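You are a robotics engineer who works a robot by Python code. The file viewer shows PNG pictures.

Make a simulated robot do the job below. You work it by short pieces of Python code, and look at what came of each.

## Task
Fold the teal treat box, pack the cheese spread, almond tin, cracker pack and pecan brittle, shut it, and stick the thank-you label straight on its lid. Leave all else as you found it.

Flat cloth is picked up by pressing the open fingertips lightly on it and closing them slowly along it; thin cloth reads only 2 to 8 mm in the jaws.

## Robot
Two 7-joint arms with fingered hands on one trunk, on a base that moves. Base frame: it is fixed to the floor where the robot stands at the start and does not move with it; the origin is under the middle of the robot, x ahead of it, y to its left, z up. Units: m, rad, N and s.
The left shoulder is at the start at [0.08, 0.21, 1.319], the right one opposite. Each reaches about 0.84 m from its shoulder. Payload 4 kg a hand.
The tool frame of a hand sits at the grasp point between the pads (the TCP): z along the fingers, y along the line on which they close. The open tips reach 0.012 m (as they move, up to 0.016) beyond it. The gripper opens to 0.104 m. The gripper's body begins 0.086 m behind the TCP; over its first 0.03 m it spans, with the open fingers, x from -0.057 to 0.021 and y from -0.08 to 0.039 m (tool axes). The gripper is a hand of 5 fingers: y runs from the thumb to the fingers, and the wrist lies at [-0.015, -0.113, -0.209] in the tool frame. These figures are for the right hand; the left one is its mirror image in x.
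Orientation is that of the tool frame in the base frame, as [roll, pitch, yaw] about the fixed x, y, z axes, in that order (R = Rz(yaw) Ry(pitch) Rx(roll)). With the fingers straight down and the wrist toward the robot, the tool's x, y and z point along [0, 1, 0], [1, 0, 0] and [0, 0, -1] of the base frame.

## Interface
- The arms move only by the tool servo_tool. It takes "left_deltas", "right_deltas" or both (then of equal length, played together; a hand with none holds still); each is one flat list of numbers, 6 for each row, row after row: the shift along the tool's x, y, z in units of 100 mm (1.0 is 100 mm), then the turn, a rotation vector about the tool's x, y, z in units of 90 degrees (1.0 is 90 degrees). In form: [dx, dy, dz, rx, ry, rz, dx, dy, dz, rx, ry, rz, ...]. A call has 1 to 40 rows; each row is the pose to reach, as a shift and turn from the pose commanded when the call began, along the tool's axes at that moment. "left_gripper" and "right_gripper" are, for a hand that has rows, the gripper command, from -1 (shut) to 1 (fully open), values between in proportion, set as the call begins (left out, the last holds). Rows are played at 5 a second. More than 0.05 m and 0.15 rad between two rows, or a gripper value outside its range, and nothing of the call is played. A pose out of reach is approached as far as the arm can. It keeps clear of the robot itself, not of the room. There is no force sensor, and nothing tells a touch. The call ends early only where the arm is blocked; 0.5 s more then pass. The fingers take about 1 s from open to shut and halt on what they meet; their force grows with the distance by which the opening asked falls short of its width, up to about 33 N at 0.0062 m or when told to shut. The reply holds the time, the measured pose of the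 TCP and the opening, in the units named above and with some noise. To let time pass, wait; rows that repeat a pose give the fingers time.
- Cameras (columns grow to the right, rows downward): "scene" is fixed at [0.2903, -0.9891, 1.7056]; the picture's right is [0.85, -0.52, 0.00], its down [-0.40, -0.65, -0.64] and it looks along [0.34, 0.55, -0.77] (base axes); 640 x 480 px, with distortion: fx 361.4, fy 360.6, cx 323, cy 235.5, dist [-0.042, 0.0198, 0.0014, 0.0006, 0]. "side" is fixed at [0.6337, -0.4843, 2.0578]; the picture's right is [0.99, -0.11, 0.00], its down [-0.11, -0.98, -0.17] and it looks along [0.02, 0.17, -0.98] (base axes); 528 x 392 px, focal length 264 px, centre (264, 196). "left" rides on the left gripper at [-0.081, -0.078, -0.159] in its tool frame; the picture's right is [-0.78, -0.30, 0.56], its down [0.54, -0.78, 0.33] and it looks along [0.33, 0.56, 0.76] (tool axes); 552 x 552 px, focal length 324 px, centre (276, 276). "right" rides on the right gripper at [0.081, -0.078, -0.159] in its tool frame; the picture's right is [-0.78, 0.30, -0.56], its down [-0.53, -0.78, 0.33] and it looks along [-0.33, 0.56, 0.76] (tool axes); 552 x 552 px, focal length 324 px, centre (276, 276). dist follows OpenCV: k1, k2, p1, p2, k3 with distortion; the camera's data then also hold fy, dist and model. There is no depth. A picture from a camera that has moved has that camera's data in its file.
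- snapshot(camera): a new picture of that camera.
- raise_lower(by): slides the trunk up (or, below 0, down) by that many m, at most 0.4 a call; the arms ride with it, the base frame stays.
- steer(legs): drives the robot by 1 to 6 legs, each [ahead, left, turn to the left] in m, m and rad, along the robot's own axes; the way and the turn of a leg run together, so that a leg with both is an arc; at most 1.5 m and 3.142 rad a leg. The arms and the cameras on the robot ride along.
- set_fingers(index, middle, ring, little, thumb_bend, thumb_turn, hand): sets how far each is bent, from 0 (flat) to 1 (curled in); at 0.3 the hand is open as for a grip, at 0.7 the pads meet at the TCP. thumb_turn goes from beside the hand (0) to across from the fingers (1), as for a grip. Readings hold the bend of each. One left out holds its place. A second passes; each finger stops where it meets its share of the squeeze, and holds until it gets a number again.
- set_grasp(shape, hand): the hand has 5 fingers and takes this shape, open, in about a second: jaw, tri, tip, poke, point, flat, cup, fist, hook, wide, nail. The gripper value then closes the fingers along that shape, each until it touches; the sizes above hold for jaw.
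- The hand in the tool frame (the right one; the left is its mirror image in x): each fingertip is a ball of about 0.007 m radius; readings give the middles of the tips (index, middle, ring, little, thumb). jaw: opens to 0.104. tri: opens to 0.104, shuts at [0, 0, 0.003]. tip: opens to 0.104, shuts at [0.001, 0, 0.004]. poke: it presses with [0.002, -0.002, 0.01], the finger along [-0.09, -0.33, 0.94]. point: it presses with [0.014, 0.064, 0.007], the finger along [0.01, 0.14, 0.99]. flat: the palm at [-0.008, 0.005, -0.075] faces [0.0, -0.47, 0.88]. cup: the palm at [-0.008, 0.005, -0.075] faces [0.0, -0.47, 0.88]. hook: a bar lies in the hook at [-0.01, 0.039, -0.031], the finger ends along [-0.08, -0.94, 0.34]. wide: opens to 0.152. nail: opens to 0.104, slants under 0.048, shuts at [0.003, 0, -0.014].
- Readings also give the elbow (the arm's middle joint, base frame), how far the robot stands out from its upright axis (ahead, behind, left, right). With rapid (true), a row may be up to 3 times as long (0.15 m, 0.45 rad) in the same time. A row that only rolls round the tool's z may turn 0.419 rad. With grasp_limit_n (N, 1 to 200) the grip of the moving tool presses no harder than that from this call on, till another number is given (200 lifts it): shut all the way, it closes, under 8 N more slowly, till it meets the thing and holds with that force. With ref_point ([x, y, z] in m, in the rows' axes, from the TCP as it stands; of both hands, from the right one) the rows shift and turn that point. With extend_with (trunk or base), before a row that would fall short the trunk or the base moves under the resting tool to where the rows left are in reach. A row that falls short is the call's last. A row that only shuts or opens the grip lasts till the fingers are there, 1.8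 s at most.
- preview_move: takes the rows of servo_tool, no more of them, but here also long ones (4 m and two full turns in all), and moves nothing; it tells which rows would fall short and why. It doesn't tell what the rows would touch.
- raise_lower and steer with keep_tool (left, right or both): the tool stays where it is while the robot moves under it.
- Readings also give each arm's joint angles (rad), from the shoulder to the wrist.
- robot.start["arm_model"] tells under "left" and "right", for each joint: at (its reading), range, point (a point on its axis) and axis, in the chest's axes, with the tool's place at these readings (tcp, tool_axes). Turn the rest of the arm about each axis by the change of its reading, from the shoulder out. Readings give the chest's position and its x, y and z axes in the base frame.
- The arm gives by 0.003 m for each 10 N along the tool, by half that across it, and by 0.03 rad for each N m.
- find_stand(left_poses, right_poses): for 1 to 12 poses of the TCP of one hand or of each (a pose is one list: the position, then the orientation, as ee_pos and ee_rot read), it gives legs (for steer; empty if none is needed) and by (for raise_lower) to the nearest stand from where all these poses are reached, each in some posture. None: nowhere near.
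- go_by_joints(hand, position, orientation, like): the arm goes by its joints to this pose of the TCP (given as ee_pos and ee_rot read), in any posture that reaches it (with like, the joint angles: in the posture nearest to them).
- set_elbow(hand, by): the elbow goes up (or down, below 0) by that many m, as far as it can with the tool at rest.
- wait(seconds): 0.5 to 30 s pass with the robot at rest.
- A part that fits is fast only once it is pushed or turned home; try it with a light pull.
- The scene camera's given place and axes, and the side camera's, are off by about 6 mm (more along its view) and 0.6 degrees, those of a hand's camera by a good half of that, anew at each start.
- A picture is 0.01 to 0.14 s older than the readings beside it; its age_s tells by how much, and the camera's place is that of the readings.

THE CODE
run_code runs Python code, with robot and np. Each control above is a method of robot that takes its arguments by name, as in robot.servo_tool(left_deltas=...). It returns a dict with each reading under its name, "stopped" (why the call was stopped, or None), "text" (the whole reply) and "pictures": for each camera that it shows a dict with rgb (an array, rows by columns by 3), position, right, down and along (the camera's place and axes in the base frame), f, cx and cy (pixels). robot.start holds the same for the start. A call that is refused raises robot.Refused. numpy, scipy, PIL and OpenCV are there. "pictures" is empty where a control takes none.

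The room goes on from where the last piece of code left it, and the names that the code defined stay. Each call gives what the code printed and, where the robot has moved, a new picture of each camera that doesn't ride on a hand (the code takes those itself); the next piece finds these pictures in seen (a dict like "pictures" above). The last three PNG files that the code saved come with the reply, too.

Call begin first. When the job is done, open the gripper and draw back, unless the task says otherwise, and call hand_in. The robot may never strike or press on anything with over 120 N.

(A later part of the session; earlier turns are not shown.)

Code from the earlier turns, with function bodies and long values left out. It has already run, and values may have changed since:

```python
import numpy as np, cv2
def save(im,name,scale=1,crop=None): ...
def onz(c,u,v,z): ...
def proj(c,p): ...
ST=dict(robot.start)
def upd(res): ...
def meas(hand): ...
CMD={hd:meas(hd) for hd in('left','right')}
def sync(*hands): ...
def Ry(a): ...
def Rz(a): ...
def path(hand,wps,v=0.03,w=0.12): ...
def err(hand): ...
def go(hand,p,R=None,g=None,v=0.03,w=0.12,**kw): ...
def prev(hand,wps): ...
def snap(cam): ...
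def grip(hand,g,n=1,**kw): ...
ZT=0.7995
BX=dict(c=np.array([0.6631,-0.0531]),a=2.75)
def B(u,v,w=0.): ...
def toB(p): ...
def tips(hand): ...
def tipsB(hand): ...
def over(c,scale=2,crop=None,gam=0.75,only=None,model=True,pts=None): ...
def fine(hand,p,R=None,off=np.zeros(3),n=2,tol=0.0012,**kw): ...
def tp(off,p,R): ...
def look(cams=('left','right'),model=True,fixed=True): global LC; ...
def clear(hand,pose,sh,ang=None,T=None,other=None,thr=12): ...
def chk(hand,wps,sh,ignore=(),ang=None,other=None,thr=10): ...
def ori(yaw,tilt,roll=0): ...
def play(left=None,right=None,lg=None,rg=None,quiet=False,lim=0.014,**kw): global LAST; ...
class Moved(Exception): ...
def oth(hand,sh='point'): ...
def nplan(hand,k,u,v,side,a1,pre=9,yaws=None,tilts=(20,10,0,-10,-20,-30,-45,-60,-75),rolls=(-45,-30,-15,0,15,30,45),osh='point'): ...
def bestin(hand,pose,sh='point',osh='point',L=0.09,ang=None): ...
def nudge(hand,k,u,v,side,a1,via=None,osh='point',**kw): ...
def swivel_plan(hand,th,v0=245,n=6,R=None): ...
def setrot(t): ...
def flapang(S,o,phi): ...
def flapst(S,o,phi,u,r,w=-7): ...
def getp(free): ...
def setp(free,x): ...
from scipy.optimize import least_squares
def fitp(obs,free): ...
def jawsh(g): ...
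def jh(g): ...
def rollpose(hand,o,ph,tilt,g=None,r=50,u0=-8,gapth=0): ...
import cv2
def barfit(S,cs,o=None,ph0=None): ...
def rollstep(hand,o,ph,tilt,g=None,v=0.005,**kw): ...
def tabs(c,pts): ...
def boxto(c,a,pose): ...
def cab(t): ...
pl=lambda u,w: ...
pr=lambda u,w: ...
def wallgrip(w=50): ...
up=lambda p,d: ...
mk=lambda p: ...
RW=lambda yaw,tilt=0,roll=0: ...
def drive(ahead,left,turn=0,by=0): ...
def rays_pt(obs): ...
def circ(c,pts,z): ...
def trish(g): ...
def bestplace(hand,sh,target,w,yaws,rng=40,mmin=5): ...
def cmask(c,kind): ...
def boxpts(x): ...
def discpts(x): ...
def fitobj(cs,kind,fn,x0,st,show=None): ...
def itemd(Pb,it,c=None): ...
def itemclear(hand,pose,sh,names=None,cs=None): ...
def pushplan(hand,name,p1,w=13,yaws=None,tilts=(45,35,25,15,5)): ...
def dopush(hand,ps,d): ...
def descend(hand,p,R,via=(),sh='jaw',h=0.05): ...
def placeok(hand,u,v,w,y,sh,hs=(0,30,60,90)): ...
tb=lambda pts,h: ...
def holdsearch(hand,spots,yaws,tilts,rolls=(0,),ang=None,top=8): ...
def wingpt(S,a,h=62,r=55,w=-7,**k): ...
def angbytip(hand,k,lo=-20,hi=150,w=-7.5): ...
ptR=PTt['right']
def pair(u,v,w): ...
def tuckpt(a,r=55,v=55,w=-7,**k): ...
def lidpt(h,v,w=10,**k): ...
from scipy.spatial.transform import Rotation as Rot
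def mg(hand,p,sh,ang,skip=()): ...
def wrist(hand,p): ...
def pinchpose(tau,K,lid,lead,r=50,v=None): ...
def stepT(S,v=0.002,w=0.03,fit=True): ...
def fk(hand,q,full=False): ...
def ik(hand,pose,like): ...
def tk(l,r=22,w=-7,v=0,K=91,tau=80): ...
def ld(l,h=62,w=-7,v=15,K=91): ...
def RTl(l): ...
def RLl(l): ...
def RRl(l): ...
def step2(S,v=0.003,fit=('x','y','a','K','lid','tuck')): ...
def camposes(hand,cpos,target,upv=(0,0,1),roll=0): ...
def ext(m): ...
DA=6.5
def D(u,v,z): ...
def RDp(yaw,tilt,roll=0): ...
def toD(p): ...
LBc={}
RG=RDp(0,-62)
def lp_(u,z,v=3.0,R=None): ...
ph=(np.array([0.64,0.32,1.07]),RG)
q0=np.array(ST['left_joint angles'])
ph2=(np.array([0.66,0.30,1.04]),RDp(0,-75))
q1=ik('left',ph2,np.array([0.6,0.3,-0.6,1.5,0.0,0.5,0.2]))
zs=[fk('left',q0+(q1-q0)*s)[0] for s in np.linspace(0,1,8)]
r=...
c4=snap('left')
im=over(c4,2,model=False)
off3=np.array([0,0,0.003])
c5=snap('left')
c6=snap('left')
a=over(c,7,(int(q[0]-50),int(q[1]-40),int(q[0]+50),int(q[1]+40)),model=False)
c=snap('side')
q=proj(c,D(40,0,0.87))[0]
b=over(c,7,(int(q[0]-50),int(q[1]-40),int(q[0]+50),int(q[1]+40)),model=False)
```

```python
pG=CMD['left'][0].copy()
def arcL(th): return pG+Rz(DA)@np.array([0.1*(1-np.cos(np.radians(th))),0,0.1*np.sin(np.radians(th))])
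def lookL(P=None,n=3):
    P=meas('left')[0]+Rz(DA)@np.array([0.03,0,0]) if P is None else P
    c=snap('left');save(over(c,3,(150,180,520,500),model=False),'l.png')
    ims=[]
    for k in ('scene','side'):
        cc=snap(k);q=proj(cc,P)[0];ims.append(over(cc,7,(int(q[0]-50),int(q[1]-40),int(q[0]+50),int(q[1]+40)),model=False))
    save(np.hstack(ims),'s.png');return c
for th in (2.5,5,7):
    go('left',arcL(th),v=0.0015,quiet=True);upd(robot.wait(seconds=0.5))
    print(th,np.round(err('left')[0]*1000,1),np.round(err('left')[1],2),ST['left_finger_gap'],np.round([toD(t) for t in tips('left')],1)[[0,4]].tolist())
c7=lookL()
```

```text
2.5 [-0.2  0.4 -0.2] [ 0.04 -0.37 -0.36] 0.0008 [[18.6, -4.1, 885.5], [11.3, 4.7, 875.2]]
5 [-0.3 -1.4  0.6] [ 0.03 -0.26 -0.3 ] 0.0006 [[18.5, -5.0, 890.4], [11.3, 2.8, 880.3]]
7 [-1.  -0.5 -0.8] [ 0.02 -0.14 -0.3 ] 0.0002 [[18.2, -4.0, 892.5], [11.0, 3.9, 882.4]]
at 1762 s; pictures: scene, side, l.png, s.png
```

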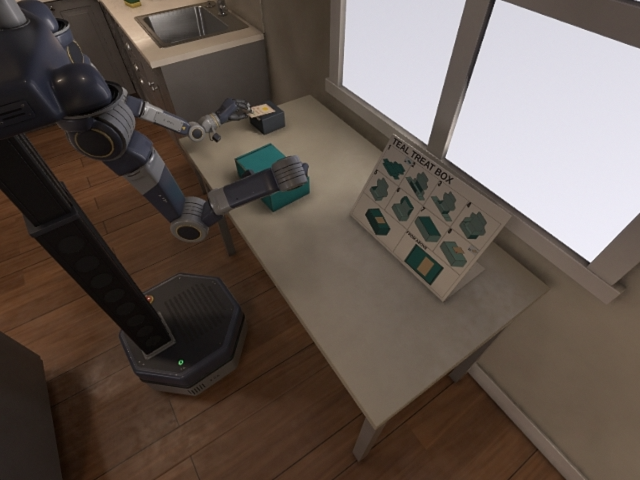

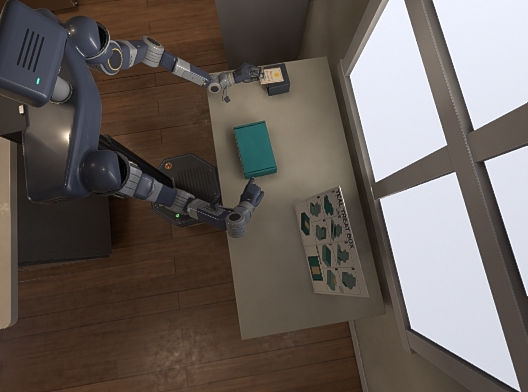

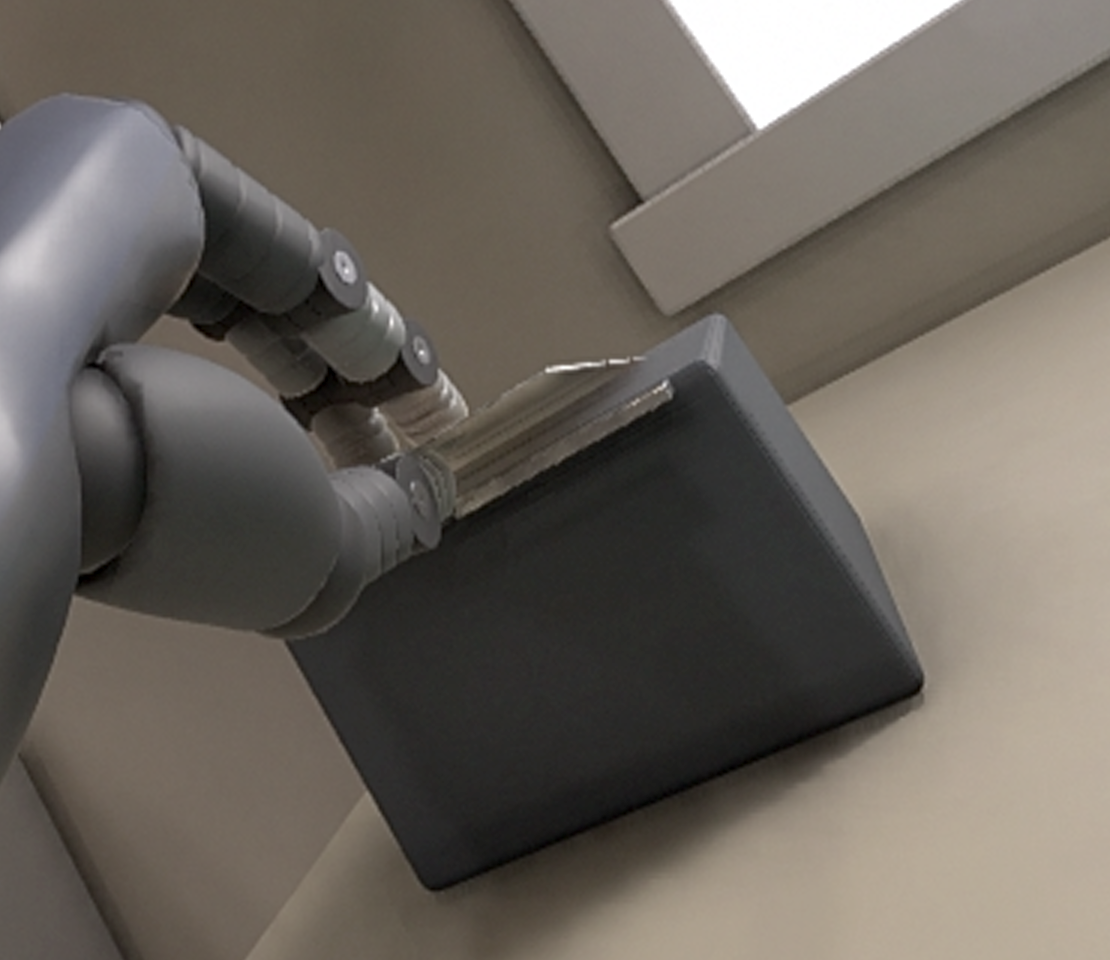

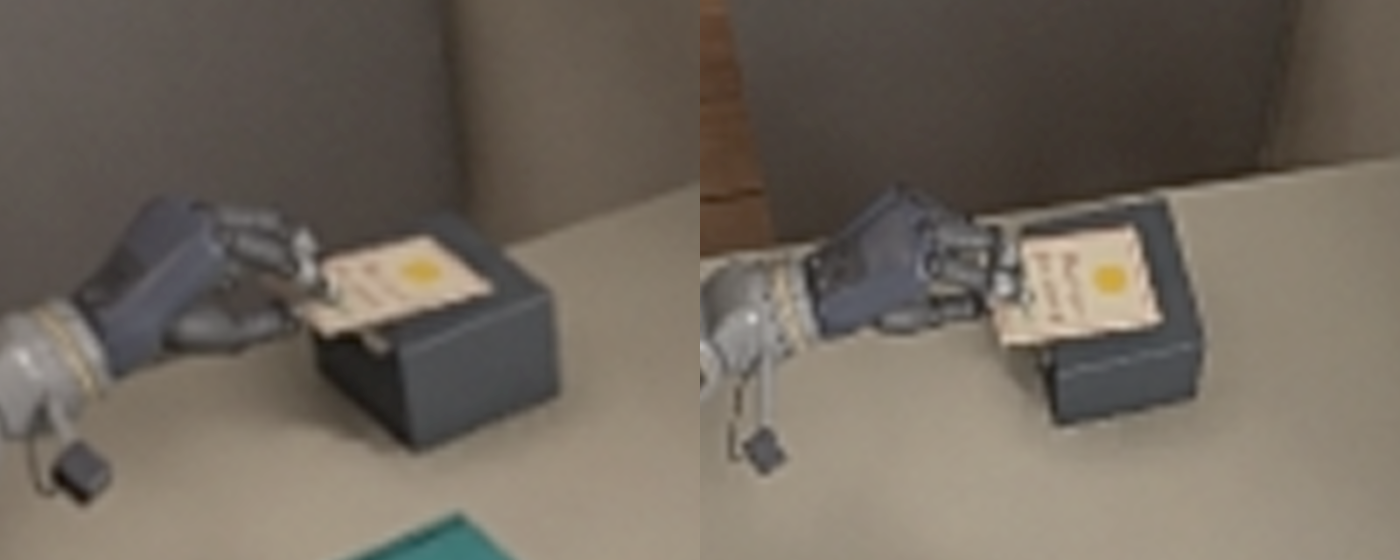

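```python
play(left=path('left',[(arcL(14),RG),(arcL(22),RG),(arcL(22)+[-0.004,0,0.03],RG)],0.003,0.05))
upd(robot.wait(seconds=0.5))
c7=lookL()
print(ST['left_finger_gap'])
```

```text
left [0.7246 0.3089 0.9435] err mm [-0.3 -0.8 -1.7] deg [ 0.  -0.1 -0.4] gap 0.0
0.0
at 1767 s; pictures: scene, side, l.png, s.png
```

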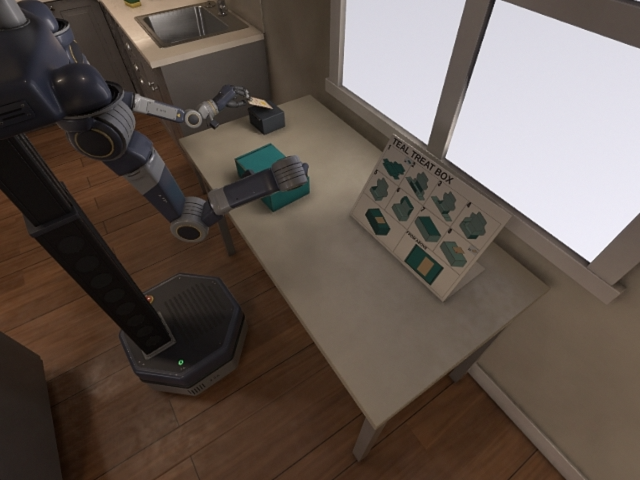

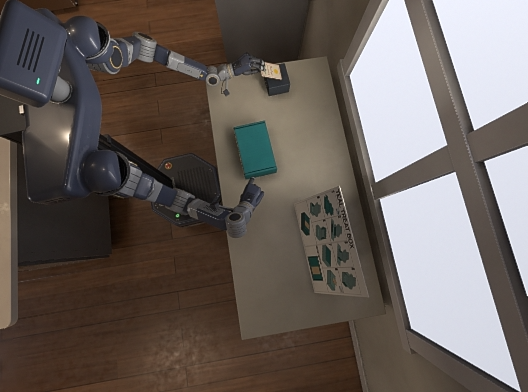

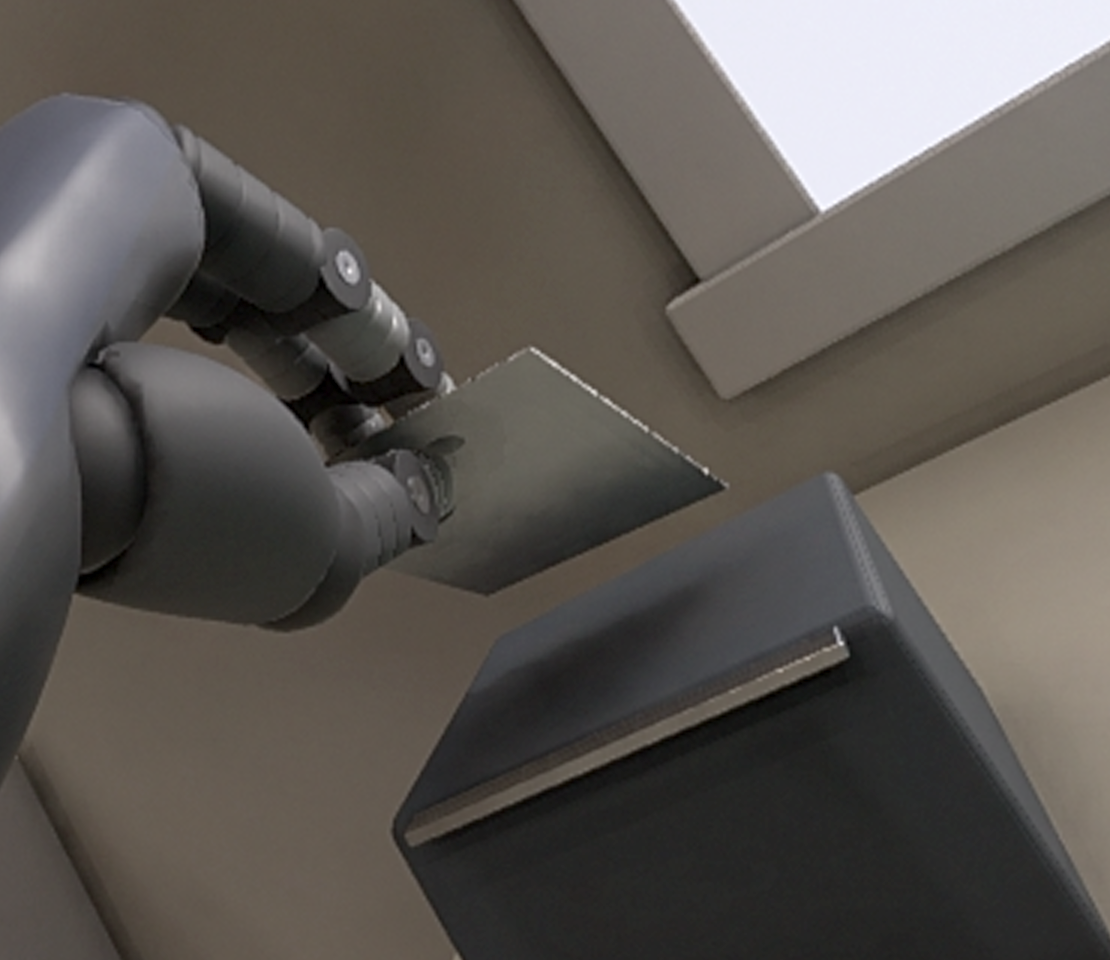

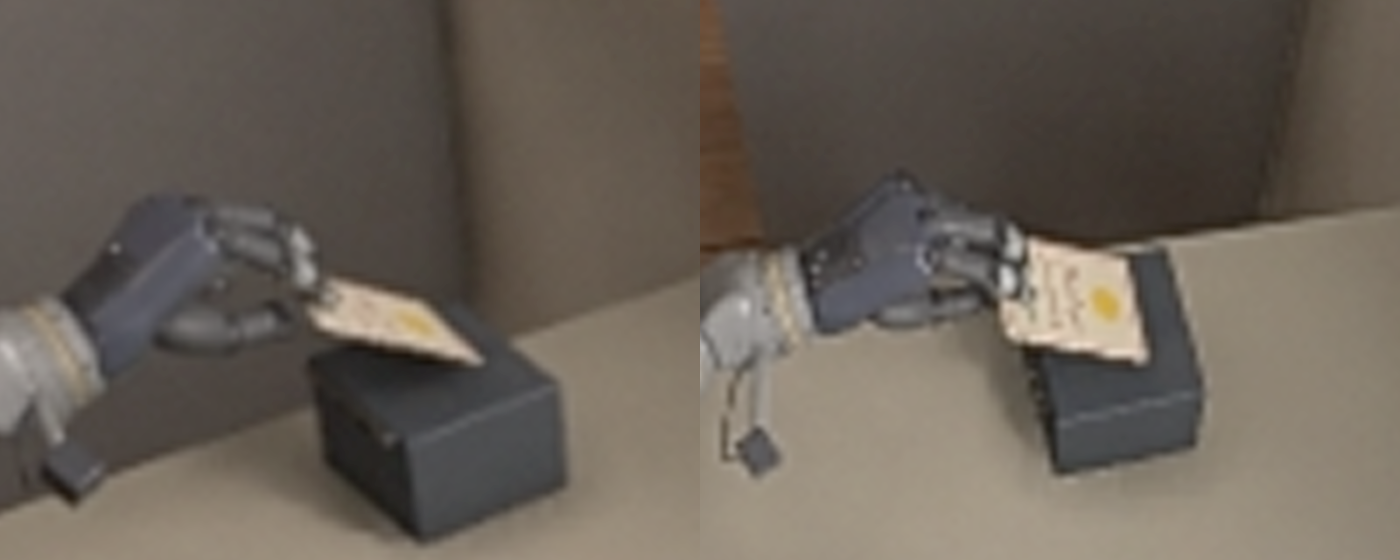

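```python
print(BX)
RB62=ori(0,-62)
wl=[(arcL(22)+[-0.02,0,0.085],RG),(B(-45,120,215),RB62),(B(-45,-15,190),RB62)]
chk('left',wl,trish(-1),other=oth('left'),thr=40)
prev('left',wl)
pr_=tp(ptR,B(35,-150,175),ori(65,-15))
print(clear('right',pr_,'point',other=('left',wl[-1],trish(-1)),thr=60))
play(right=path('right',[pr_],0.02,0.1))
play(left=path('left',wl,0.012,0.05))
upd(robot.wait(seconds=1))
print(ST['left_joint angles'],toB(ST['left_elbow']))
look(model=False)
```

```text
{'c': array([ 0.6451, -0.0458]), 'a': np.float64(6.709780192996951)}
chk left {}
every row is in reach
left fingertips at the last pose, as now bent (base frame): [[0.606, -0.075, 0.99], [0.605, -0.057, 0.991], [0.537, -0.048, 1.015], [0.531, -0.037, 1.017], [0.599, -0.066, 0.982]]
{}
right [ 0.6932 -0.2512  0.9604] err mm [1.4 1.3 2.5] deg [-0.   0.1  0.3] gap 0.0958
left [ 0.6001 -0.0679  0.9901] err mm [-2.  -1.9  0.6] deg [ 0.1 -0.1 -0.5] gap 0.0
[1.131, -0.138, -2.058, 1.386, -1.976, -0.967, 1.833] [-466.4469  240.59    204.9   ]
at 1778 s; pictures: scene, side, l.png, r.png, s.png
```

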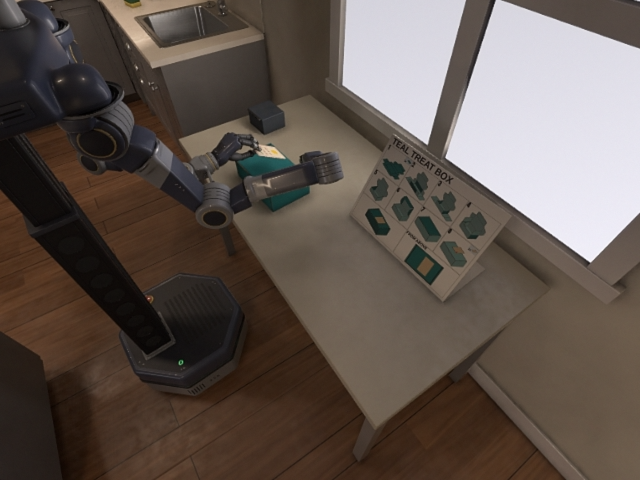

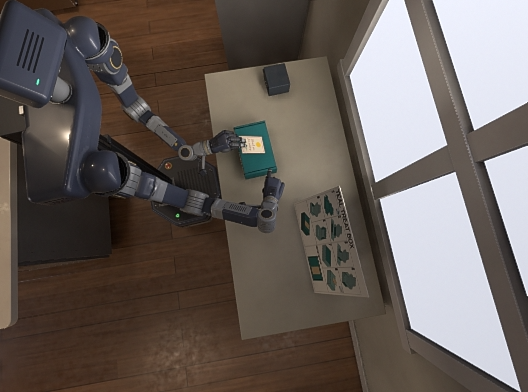

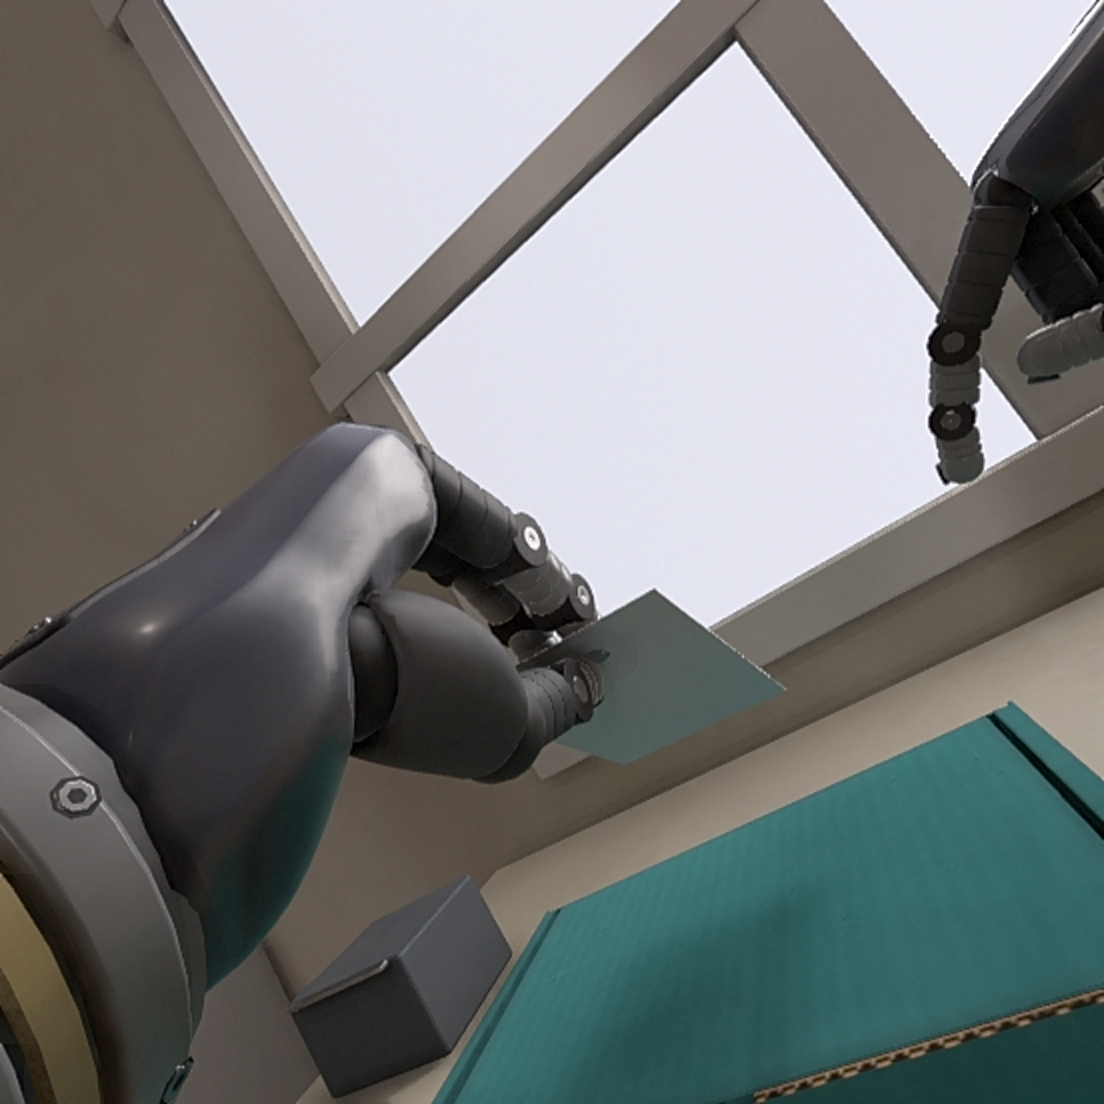

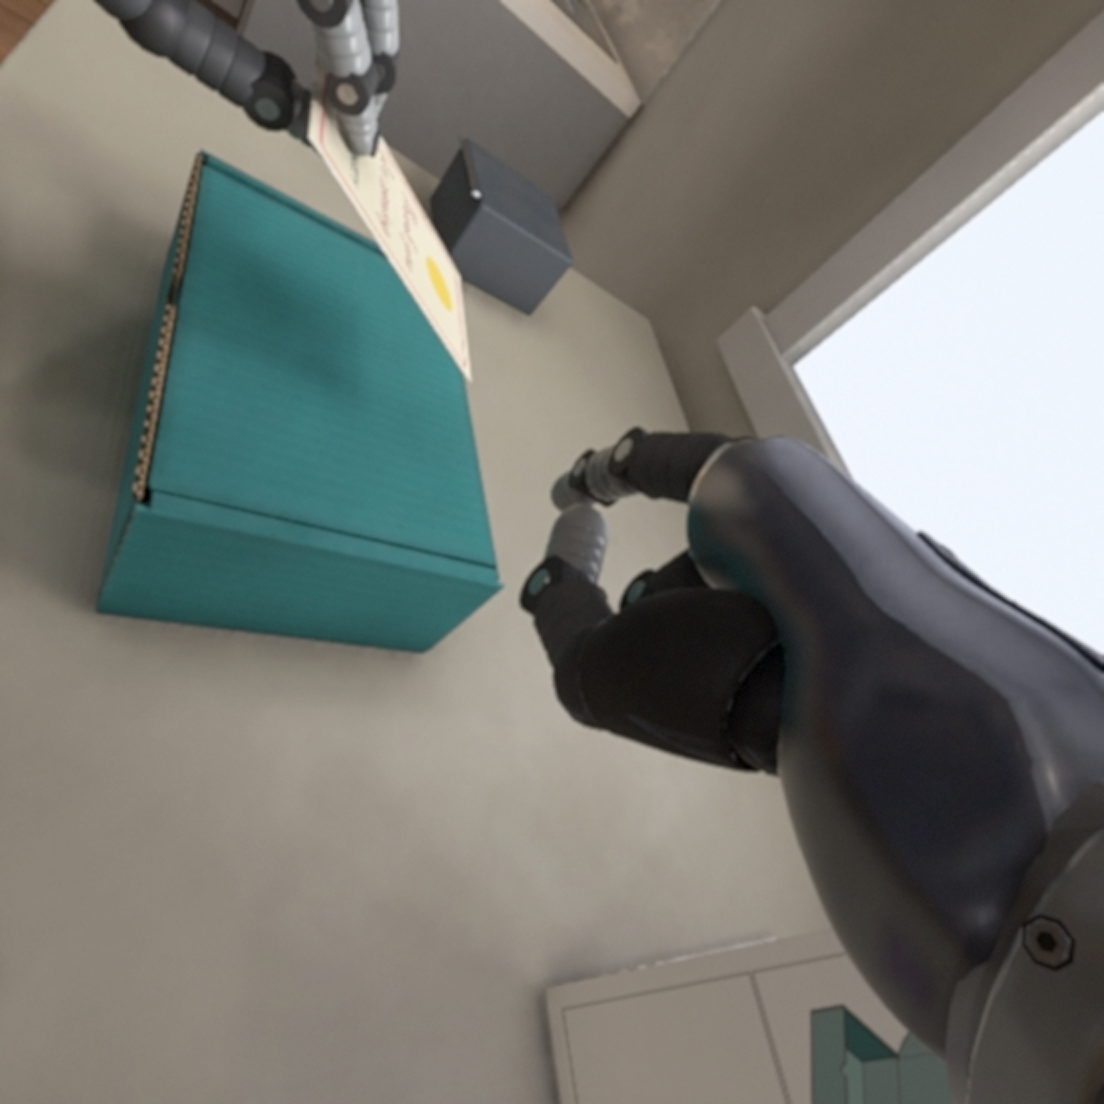

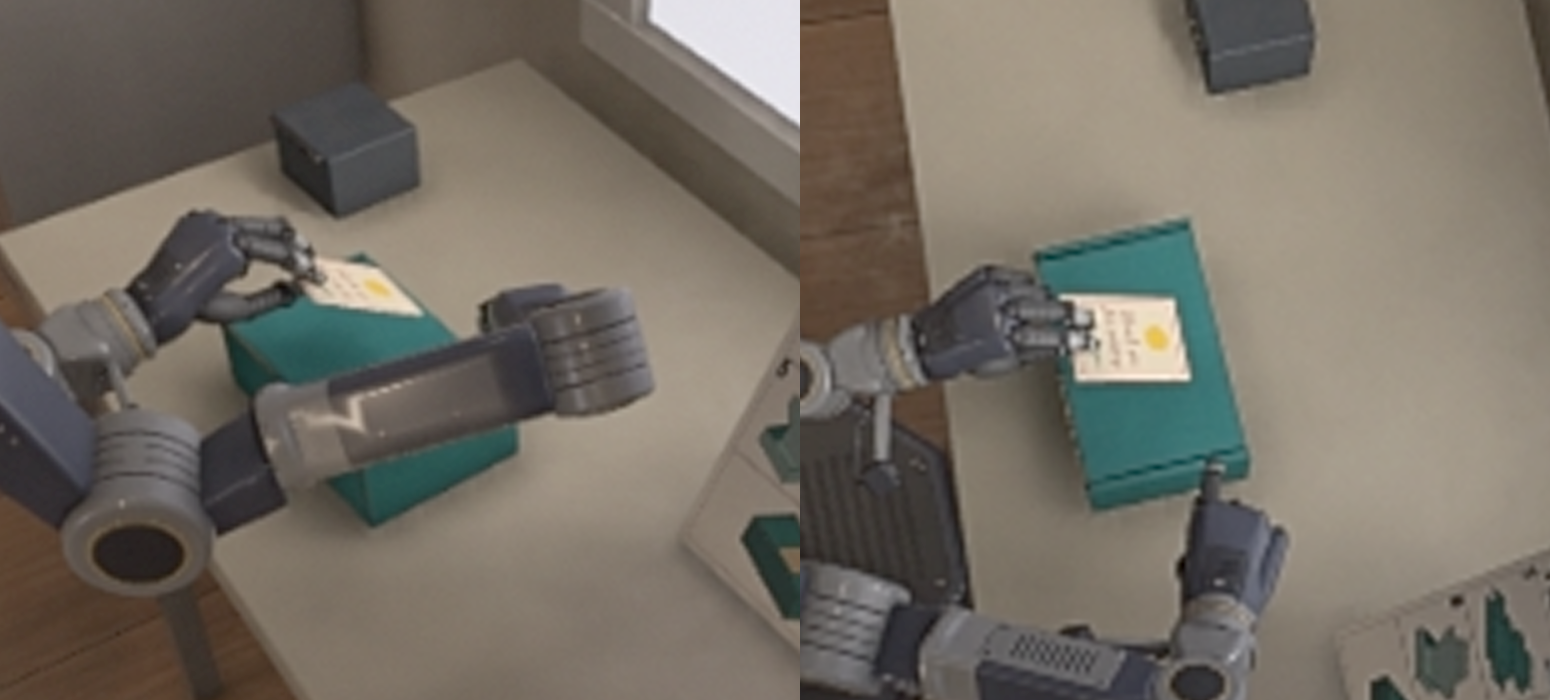

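```python
cl,cr=LC['left'],LC['right']
LW,LL=77.0,113.0
LP=dict(FR=(-LL/2,-LW/2),FL=(-LL/2,LW/2),BR=(LL/2,-LW/2),BL=(LL/2,LW/2))
def labfit(obs,x0):
    def f(x):
        R=Rot.from_euler('ZYX',x[3:],degrees=True).as_matrix()
        return np.concatenate([proj(c,B(*(x[:3]+R@np.array([*LP[k],0]))))[0]-np.array(q)/2+0.25 for c,k,q in obs])
    s=least_squares(f,x0);R=Rot.from_euler('ZYX',s.x[3:],degrees=True).as_matrix()
    print('label c,yaw,pitch,roll',np.round(s.x,1),'res',np.round(s.fun,1));print({k:np.round(s.x[:3]+R@np.array([*v,0]),1).tolist() for k,v in LP.items()});return s.x
oL=[(cl,'FR',(655,589)),(cl,'BR',(786,689)),(cl,'BL',(625,764))];oR=[(cr,'FR',(309,143)),(cr,'BR',(471,381)),(cr,'BL',(462,277))]
xl=labfit(oL+oR,[0,-20,165,0,30,0])
for k,(a,b) in zip(('FR','BR','BL'),zip(oL,oR)):
    p,e_=rays_pt([(a[0],a[2]),(b[0],b[2])]);print(k,np.round(toB(p),1),e_)
print('box BR top',np.round(toB(rays_pt([(cl,(1011,702)),(cr,(501,586))])[0]),1),rays_pt([(cl,(1011,702)),(cr,(501,586))])[1])
for c,nm,q in ((cr,'BR',(501,586)),(cr,'FR',(135,501)),(cr,'FL',(201,151)),(cl,'BR',(1011,702)),(cl,'BL',(548,911))):
    print(nm,np.round(toB(onz(c,q[0]/2-.25,q[1]/2-.25,ZT+0.081)),1))
for c,nm,q in ((cr,'BRb',(424,651)),(cr,'FRb',(98,612))):
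    print(nm,np.round(toB(onz(c,q[0]/2-.25,q[1]/2-.25,ZT+0.001)),1))
print(tipsB('left')[[0,1,4]])
```

```text
label c,yaw,pitch,roll [-11.8 -18.4 166.3  -0.2  31.2   2.9] res [ 2.4  1.6  1.8  0.8 -0.9  1.1  1.  -3.7  2.3  0.9  0.6 -1.2]
{'FR': [-61.2, -56.7, 193.9], 'FL': [-59.0, 20.2, 197.2], 'BR': [35.5, -57.0, 135.4], 'BL': [37.7, 19.9, 138.7]}
FR [-61.3 -56.9 193.6] [1.8, 1.8]
BR [ 32.9 -57.1 136.4] [0.8, 0.8]
BL [ 36.9  18.  138.9] [0.6, 0.6]
box BR top [  74.7 -123.3   82.3] [1.3, 1.3]
BR [  74.6 -123.9   81. ]
FR [ -77.1 -120.8   81. ]
FL [-76.3 114.   81. ]
BR [  81.4 -123.1   81. ]
BL [ 83.6 120.   81. ]
BRb [  77.8 -120.3    1. ]
FRb [ -74.8 -121.3    1. ]
[[-42.7 -25.3 191.1]
 [-42.1  -6.8 192. ]
 [-47.9 -17.1 184.3]]
at 1778 s; pictures: none, as the robot has not moved
```

```python
setp(('x','y','a'),[*(B(1.0,-2.3,0)[:2]*1000),BX['a']-0.2])
xl=labfit(oL+oR,xl)
def labpose(x):
    R=Rz(BX['a'])@Rot.from_euler('ZYX',x[3:],degrees=True).as_matrix();return B(*x[:3]),R
pm,Rm=meas('left');pl0,Rl0=labpose(xl)
Tl=(Rm.T@(pl0-pm),Rm.T@Rl0);print(Tl)
WLID=80.0
def handfor(pitch,hgt,lag=0,uF=55.5,v=-20,yaw=0,roll=0):
    "far edge middle at (uF,v,WLID+hgt); lag: hand steeper than the free hang"
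    Rl=Rz(BX['a'])@Rot.from_euler('ZYX',[yaw,pitch,roll],degrees=True).as_matrix()
    c=B(uF,v,WLID+hgt)-Rl@np.array([LL/2000,0,0]);Rh=Rl@Tl[1].T;p=c-Rh@Tl[0]
    if lag:
        piv=p+Rh@off3;Rh=Rz(BX['a'])@Ry(lag)@Rz(-BX['a'])@Rh;p=piv-Rh@off3
    return p,Rh
for a in [(21,12),(21,0),(14,0,7)]:
    p=handfor(*a);print(a,np.round(toB(p[0]),1),clear('left',p,trish(-1),thr=35))
prev('left',[handfor(21,12),handfor(21,0),handfor(14,0,7)])
pr_=tp(ptR,B(60,-105,130),ori(65,-5))
print(clear('right',pr_,'point',other=('left',handfor(21,12),trish(-1)),thr=40),clear('right',tp(ptR,B(45,-20,88),ori(65,-5)),'point',other=('left',handfor(14,0,7),trish(-1)),thr=40))
play(left=path('left',[handfor(21,30),handfor(21,12)],0.006,0.04))
play(right=path('right',[pr_],0.015,0.1))
upd(robot.wait(seconds=1))
look(model=False)
```

```text
label c,yaw,pitch,roll [-12.7 -16.2 166.3   0.   31.2   2.9] res [ 2.4  1.6  1.8  0.8 -0.9  1.1  1.  -3.7  2.3  0.9  0.6 -1.2]
{'FR': [-62.1, -54.7, 193.9], 'FL': [-60.1, 22.2, 197.2], 'BR': [34.6, -54.6, 135.4], 'BL': [36.6, 22.3, 138.7]}
(array([-0.0025, -0.0038,  0.0423]), array([[ 0.004 ,  0.999 , -0.0451],
       [-0.0595,  0.0453,  0.9972],
       [ 0.9982, -0.0013,  0.0596]]))
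(21, 12) [-36.4 -17.2 128.5] {'th1/lid': 18, 'th1/tuck': 18, 'th1/F': 19, 'th2/tuck': 22, 'th2/lid': 23, 'th2/F': 25, 'th3/lid': 31, 'th3/tuck': 34}
(21, 0) [-36.4 -17.2 116.5] {'th1/F': 9, 'th1/lid': 9, 'th1/tuck': 9, 'th2/lid': 11, 'th2/tuck': 11, 'th2/F': 13, 'th3/lid': 19, 'th3/tuck': 23, 'th3/F': 29, 'ring2/tuck': 29, 'ring2/lid': 30, 'mid3/lid': 30, 'ring3/tuck': 30, 'idx3/lid': 31, 'ring3/lid': 31, 'lit2/lid': 32, 'lit2/tuck': 32, 'ring2/F': 33, 'lit3/lid': 33, 'lit3/tuck': 33, 'lit2/F': 34, 'ring3/F': 34}
(14, 0, 7) [-40.1 -17.2 105.4] {'th2/lid': 1, 'th2/tuck': 1, 'th2/F': 3, 'th1/F': 3, 'th1/lid': 6, 'th1/tuck': 6, 'th3/lid': 7, 'th3/tuck': 12, 'th3/F': 18, 'ring2/lid': 19, 'mid3/lid': 19, 'ring2/tuck': 19, 'idx3/lid': 20, 'ring3/lid': 20, 'ring3/tuck': 20, 'ring2/F': 22, 'ring3/F': 23, 'lit2/lid': 24, 'lit2/tuck': 24, 'lit2/F': 25, 'lit3/lid': 25, 'lit3/tuck': 25, 'lit3/F': 26, 'mid2/lid': 28, 'idx2/lid': 29}
every row is in reach
left fingertips at the last pose, as now bent (base frame): [[0.611, -0.078, 0.907], [0.609, -0.061, 0.907], [0.539, -0.052, 0.918], [0.533, -0.041, 0.918], [0.607, -0.071, 0.898]]
{} {'idx3/lid': -1, 'idx2/lid': 13, 'th2/lid': 17, 'th3/lid': 19, 'idx3/K': 22, 'mid2/lid': 25, 'idx2/K': 26, 'mid3/lid': 26, 'mid1/lid': 27, 'mid2/WR': 28, 'ring2/lid': 29, 'ring2/WR': 29, 'mid3/WR': 29, 'ring3/lid': 30, 'ring3/WR': 30, 'ring1/lid': 31, 'mid2/SR': 31, 'ring2/SR': 31, 'mid2/IR': 31, 'ring2/IR': 31, 'ring1/K': 32, 'mid3/SR': 32, 'ring3/SR': 32, 'mid3/IR': 32, 'ring3/IR': 32, 'ring2/K': 33, 'ring2/OR': 33, 'mid2/OR': 34, 'ring3/OR': 34, 'mid1/K': 35, 'th1/lid': 35, 'mid3/OR': 35, 'mid2/K': 36, 'idx1/lid': 36, 'ring3/K': 37, 'ring2/KR': 37, 'th1/WR': 37, 'mid2/KR': 38, 'ring3/KR': 38, 'th2/WR': 38, 'mid3/KR': 39, 'th1/SR': 40, 'th1/IR': 40}
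left [ 0.6083 -0.0699  0.9267] err mm [-3.8 -0.6 -1.3] deg [ 0.1  0.2 -0.3] gap 0.0
right [ 0.7124 -0.2084  0.925 ] err mm [1.  0.7 1.4] deg [-0.1 -0.1  0.2] gap 0.0958
at 1783 s; pictures: scene, side, l.png, r.png, s.png
```

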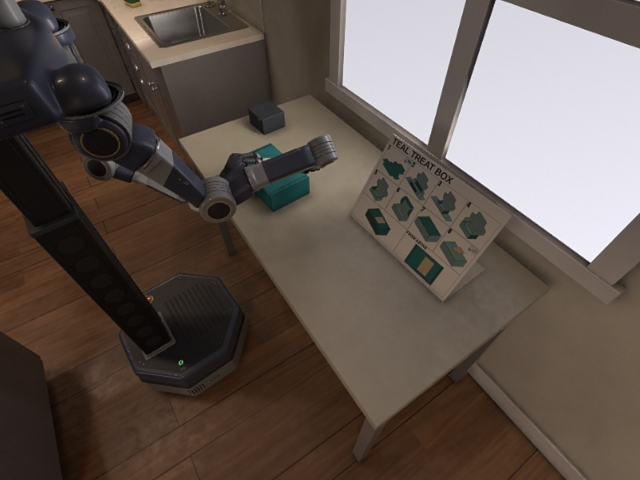

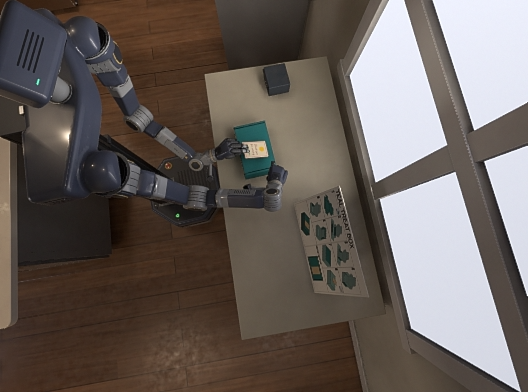

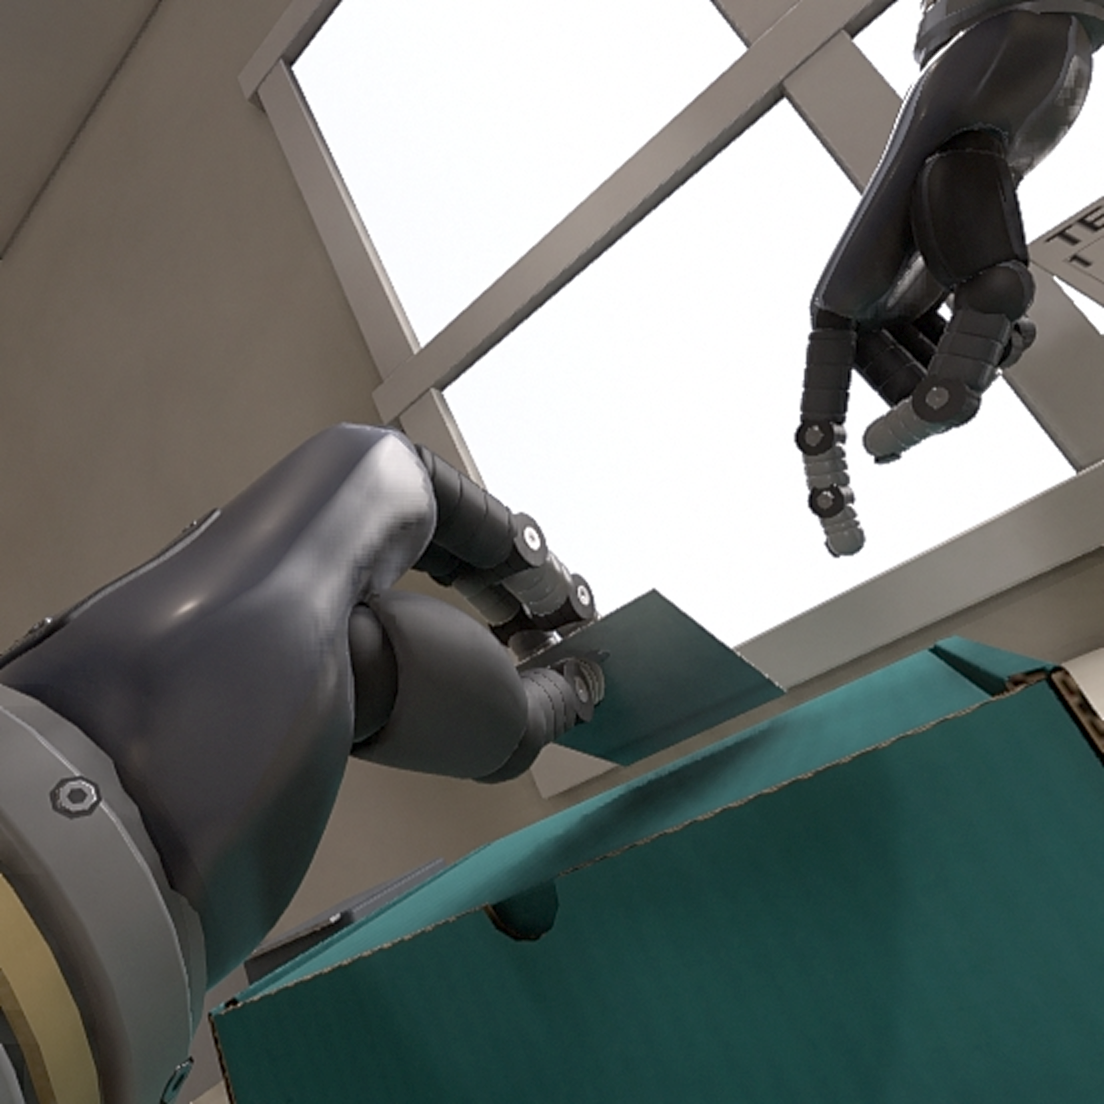

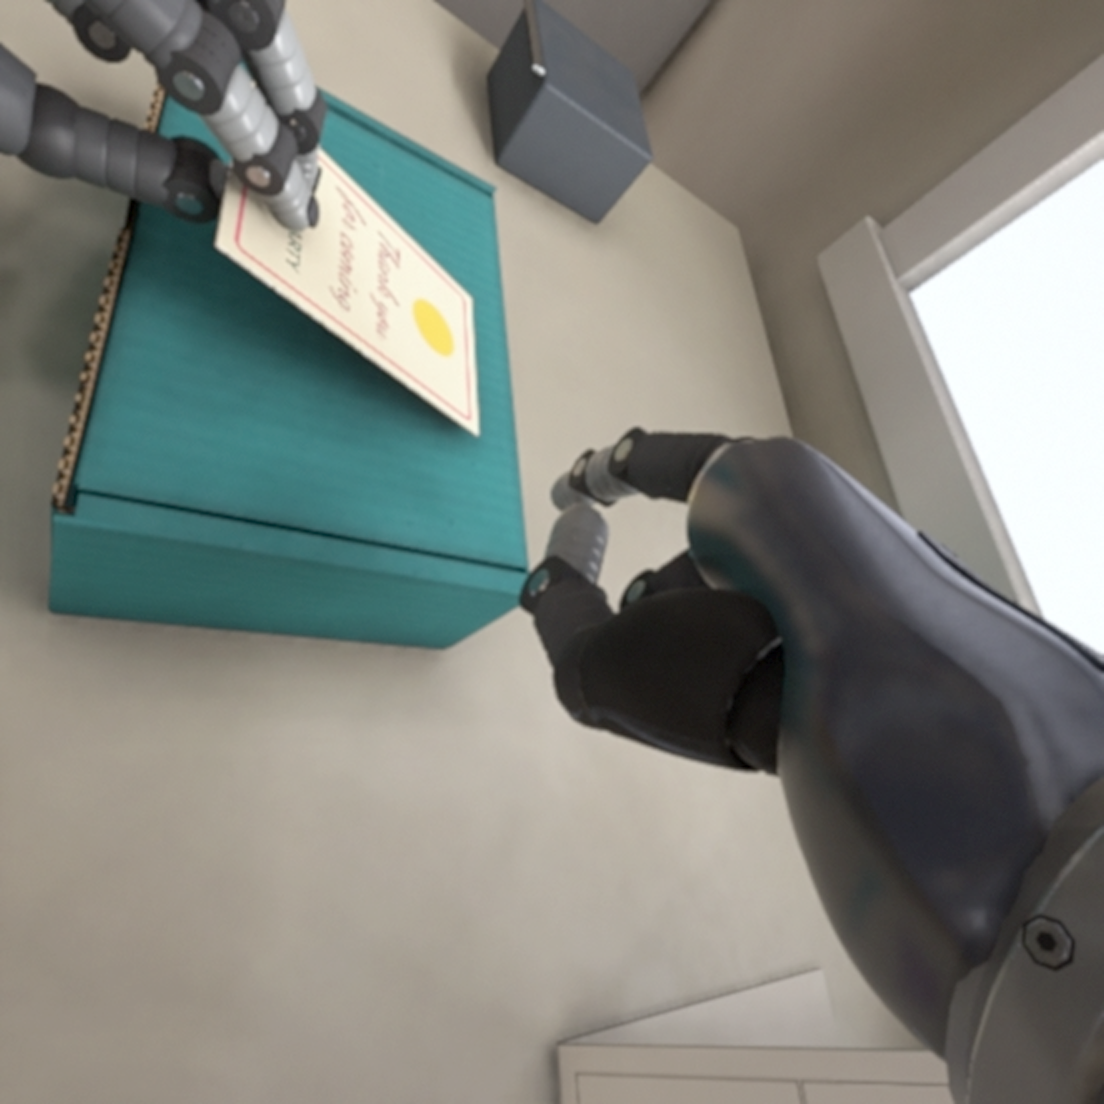

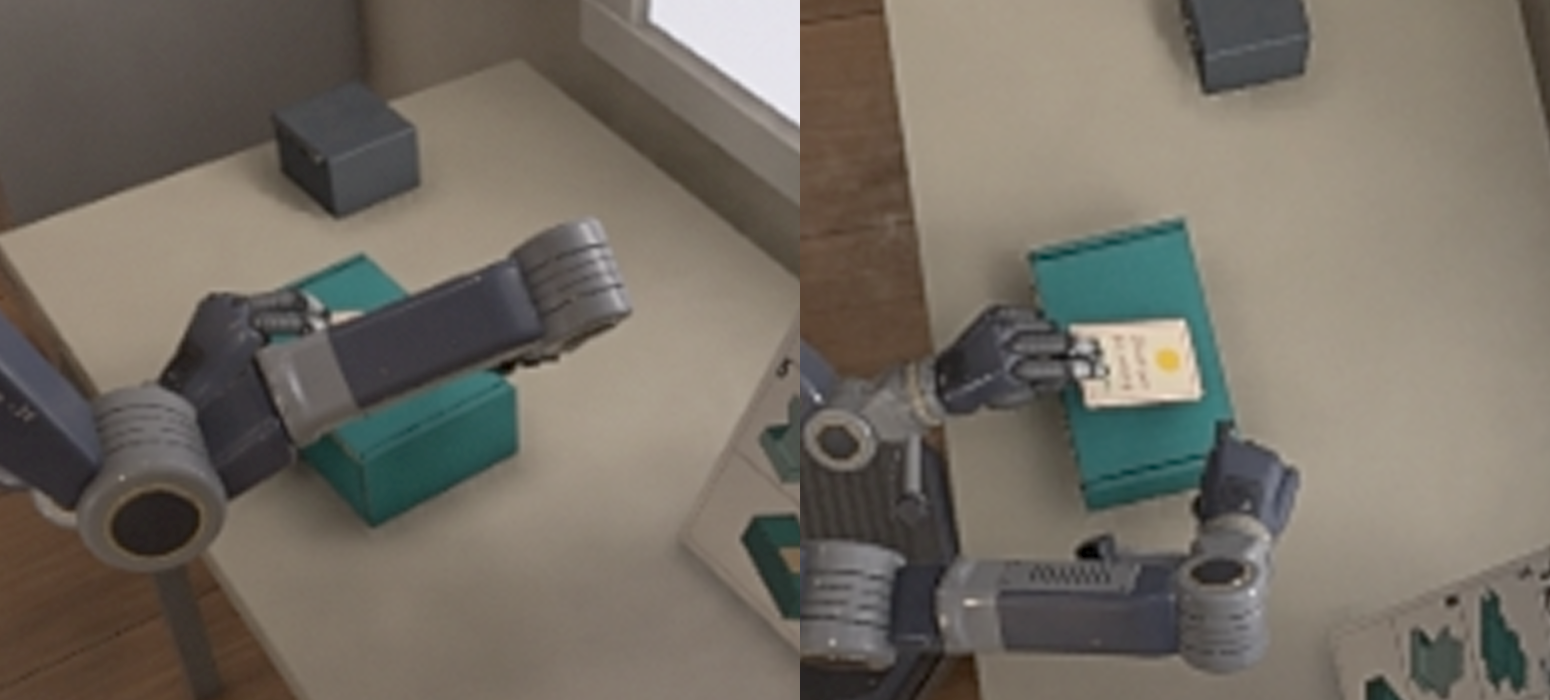

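```python
cl,cr=LC['left'],LC['right']
oL=[(cl,'FR',(655,588)),(cl,'BR',(787,691)),(cl,'BL',(625,766))];oR=[(cr,'FR',(215,246)),(cr,'BR',(479,436)),(cr,'BL',(473,298))]
xl=labfit(oL+oR,[0,-20,110,0,21,0])
for k,(a,b) in zip(('FR','BR','BL'),zip(oL,oR)):
    p,e_=rays_pt([(a[0],a[2]),(b[0],b[2])]);print(k,np.round(toB(p),1),e_)
for nm,q,w in (('lidBR',(526,571),80),('lidBL',(493,194),80),('lidFR',(77,491),79),('boxFRb',(50,611),1),('boxBRb',(444,649),1)):
    print(nm,np.round(toB(onz(cr,q[0]/2-.25,q[1]/2-.25,ZT+w/1000)),1))
# side camera: label against box
cs_=LC['side'];q0_=proj(cs_,B(40,0,60))[0];x0_=int(q0_[0]-75);y0_=max(0,int(q0_[1]-70))
def sp(q,w): return np.round(toB(onz(cs_,x0_+(q[0]-800)/5-0.4+0.5,y0_+q[1]/5-0.4+0.5,ZT+w/1000)),1)
print('side box',sp((1029,254),81),sp((1184,218),81),'label',sp((1069,325),132),sp((1085,408),132),sp((1186,319),91),sp((1201,401),91))
```

```text
label c,yaw,pitch,roll [ -2.  -20.6 110.2  -0.6  21.6  -0.1] res [ 0.2  0.2  1.4 -0.2 -0.6  0.6 -0.  -0.5  0.7  0.3 -0.  -0.9]
{'FR': [-54.9, -58.5, 131.1], 'FL': [-54.2, 18.5, 130.9], 'BR': [50.1, -59.6, 89.4], 'BL': [50.8, 17.4, 89.2]}
FR [-54.9 -58.6 131.1] [0.2, 0.2]
BR [ 49.5 -59.   89.5] [0.4, 0.4]
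BL [50.7 16.5 89.3] [0.2, 0.2]
lidBR [  73.5 -110.9   80. ]
lidBL [ 73.3 112.9  80. ]
lidFR [ -73.6 -111.6   79. ]
boxFRb [ -76.5 -119.8    1. ]
boxBRb [  77.1 -119.6    1. ]
side box [-74.8 120.   81. ] [ 77.1 122.6  81. ] label [-53.   21.7 132. ] [-55.6 -57.6 132. ] [55.  19.3 91. ] [ 50.5 -61.6  91. ]
at 1783 s; pictures: none, as the robot has not moved
```

```python
pm,Rm=meas('left');pl0,Rl0=labpose(xl);Tl=(Rm.T@(pl0-pm),Rm.T@Rl0)
def labnow():
    pm,Rm=meas('left');c=pm+Rm@Tl[0];R=Rm@Tl[1]
    return np.round(toB(c+R@np.array([LL/2000,0,0])),1),np.round(Rot.from_matrix(Rz(-BX['a'])@R).as_euler('ZYX',degrees=True),2)
def goL(pitch,hgt,lag=0,n=2,v=0.002):
    p,R=handfor(pitch,hgt,lag,uF=56,v=-19.6,yaw=0.15)
    for i in range(n):
        pm,Rm=meas('left');pc,Rc=CMD['left']
        go('left',p+(pc-pm)*0.85,Rc@Rm.T@R,v=v,w=0.02,quiet=True);upd(robot.wait(seconds=0.5))
    print(labnow())
goL(21,9);goL(21,3.5)
look(('left','right'),model=False,fixed=False)
```

```text
(array([ 56.3, -19.2,  87.6]), array([ 0.06, 20.9 ,  0.11]))
(array([ 55. , -19.4,  85.1]), array([ 0.3 , 20.73,  0.11]))
at 1789 s; pictures: scene, side, l.png, r.png
```

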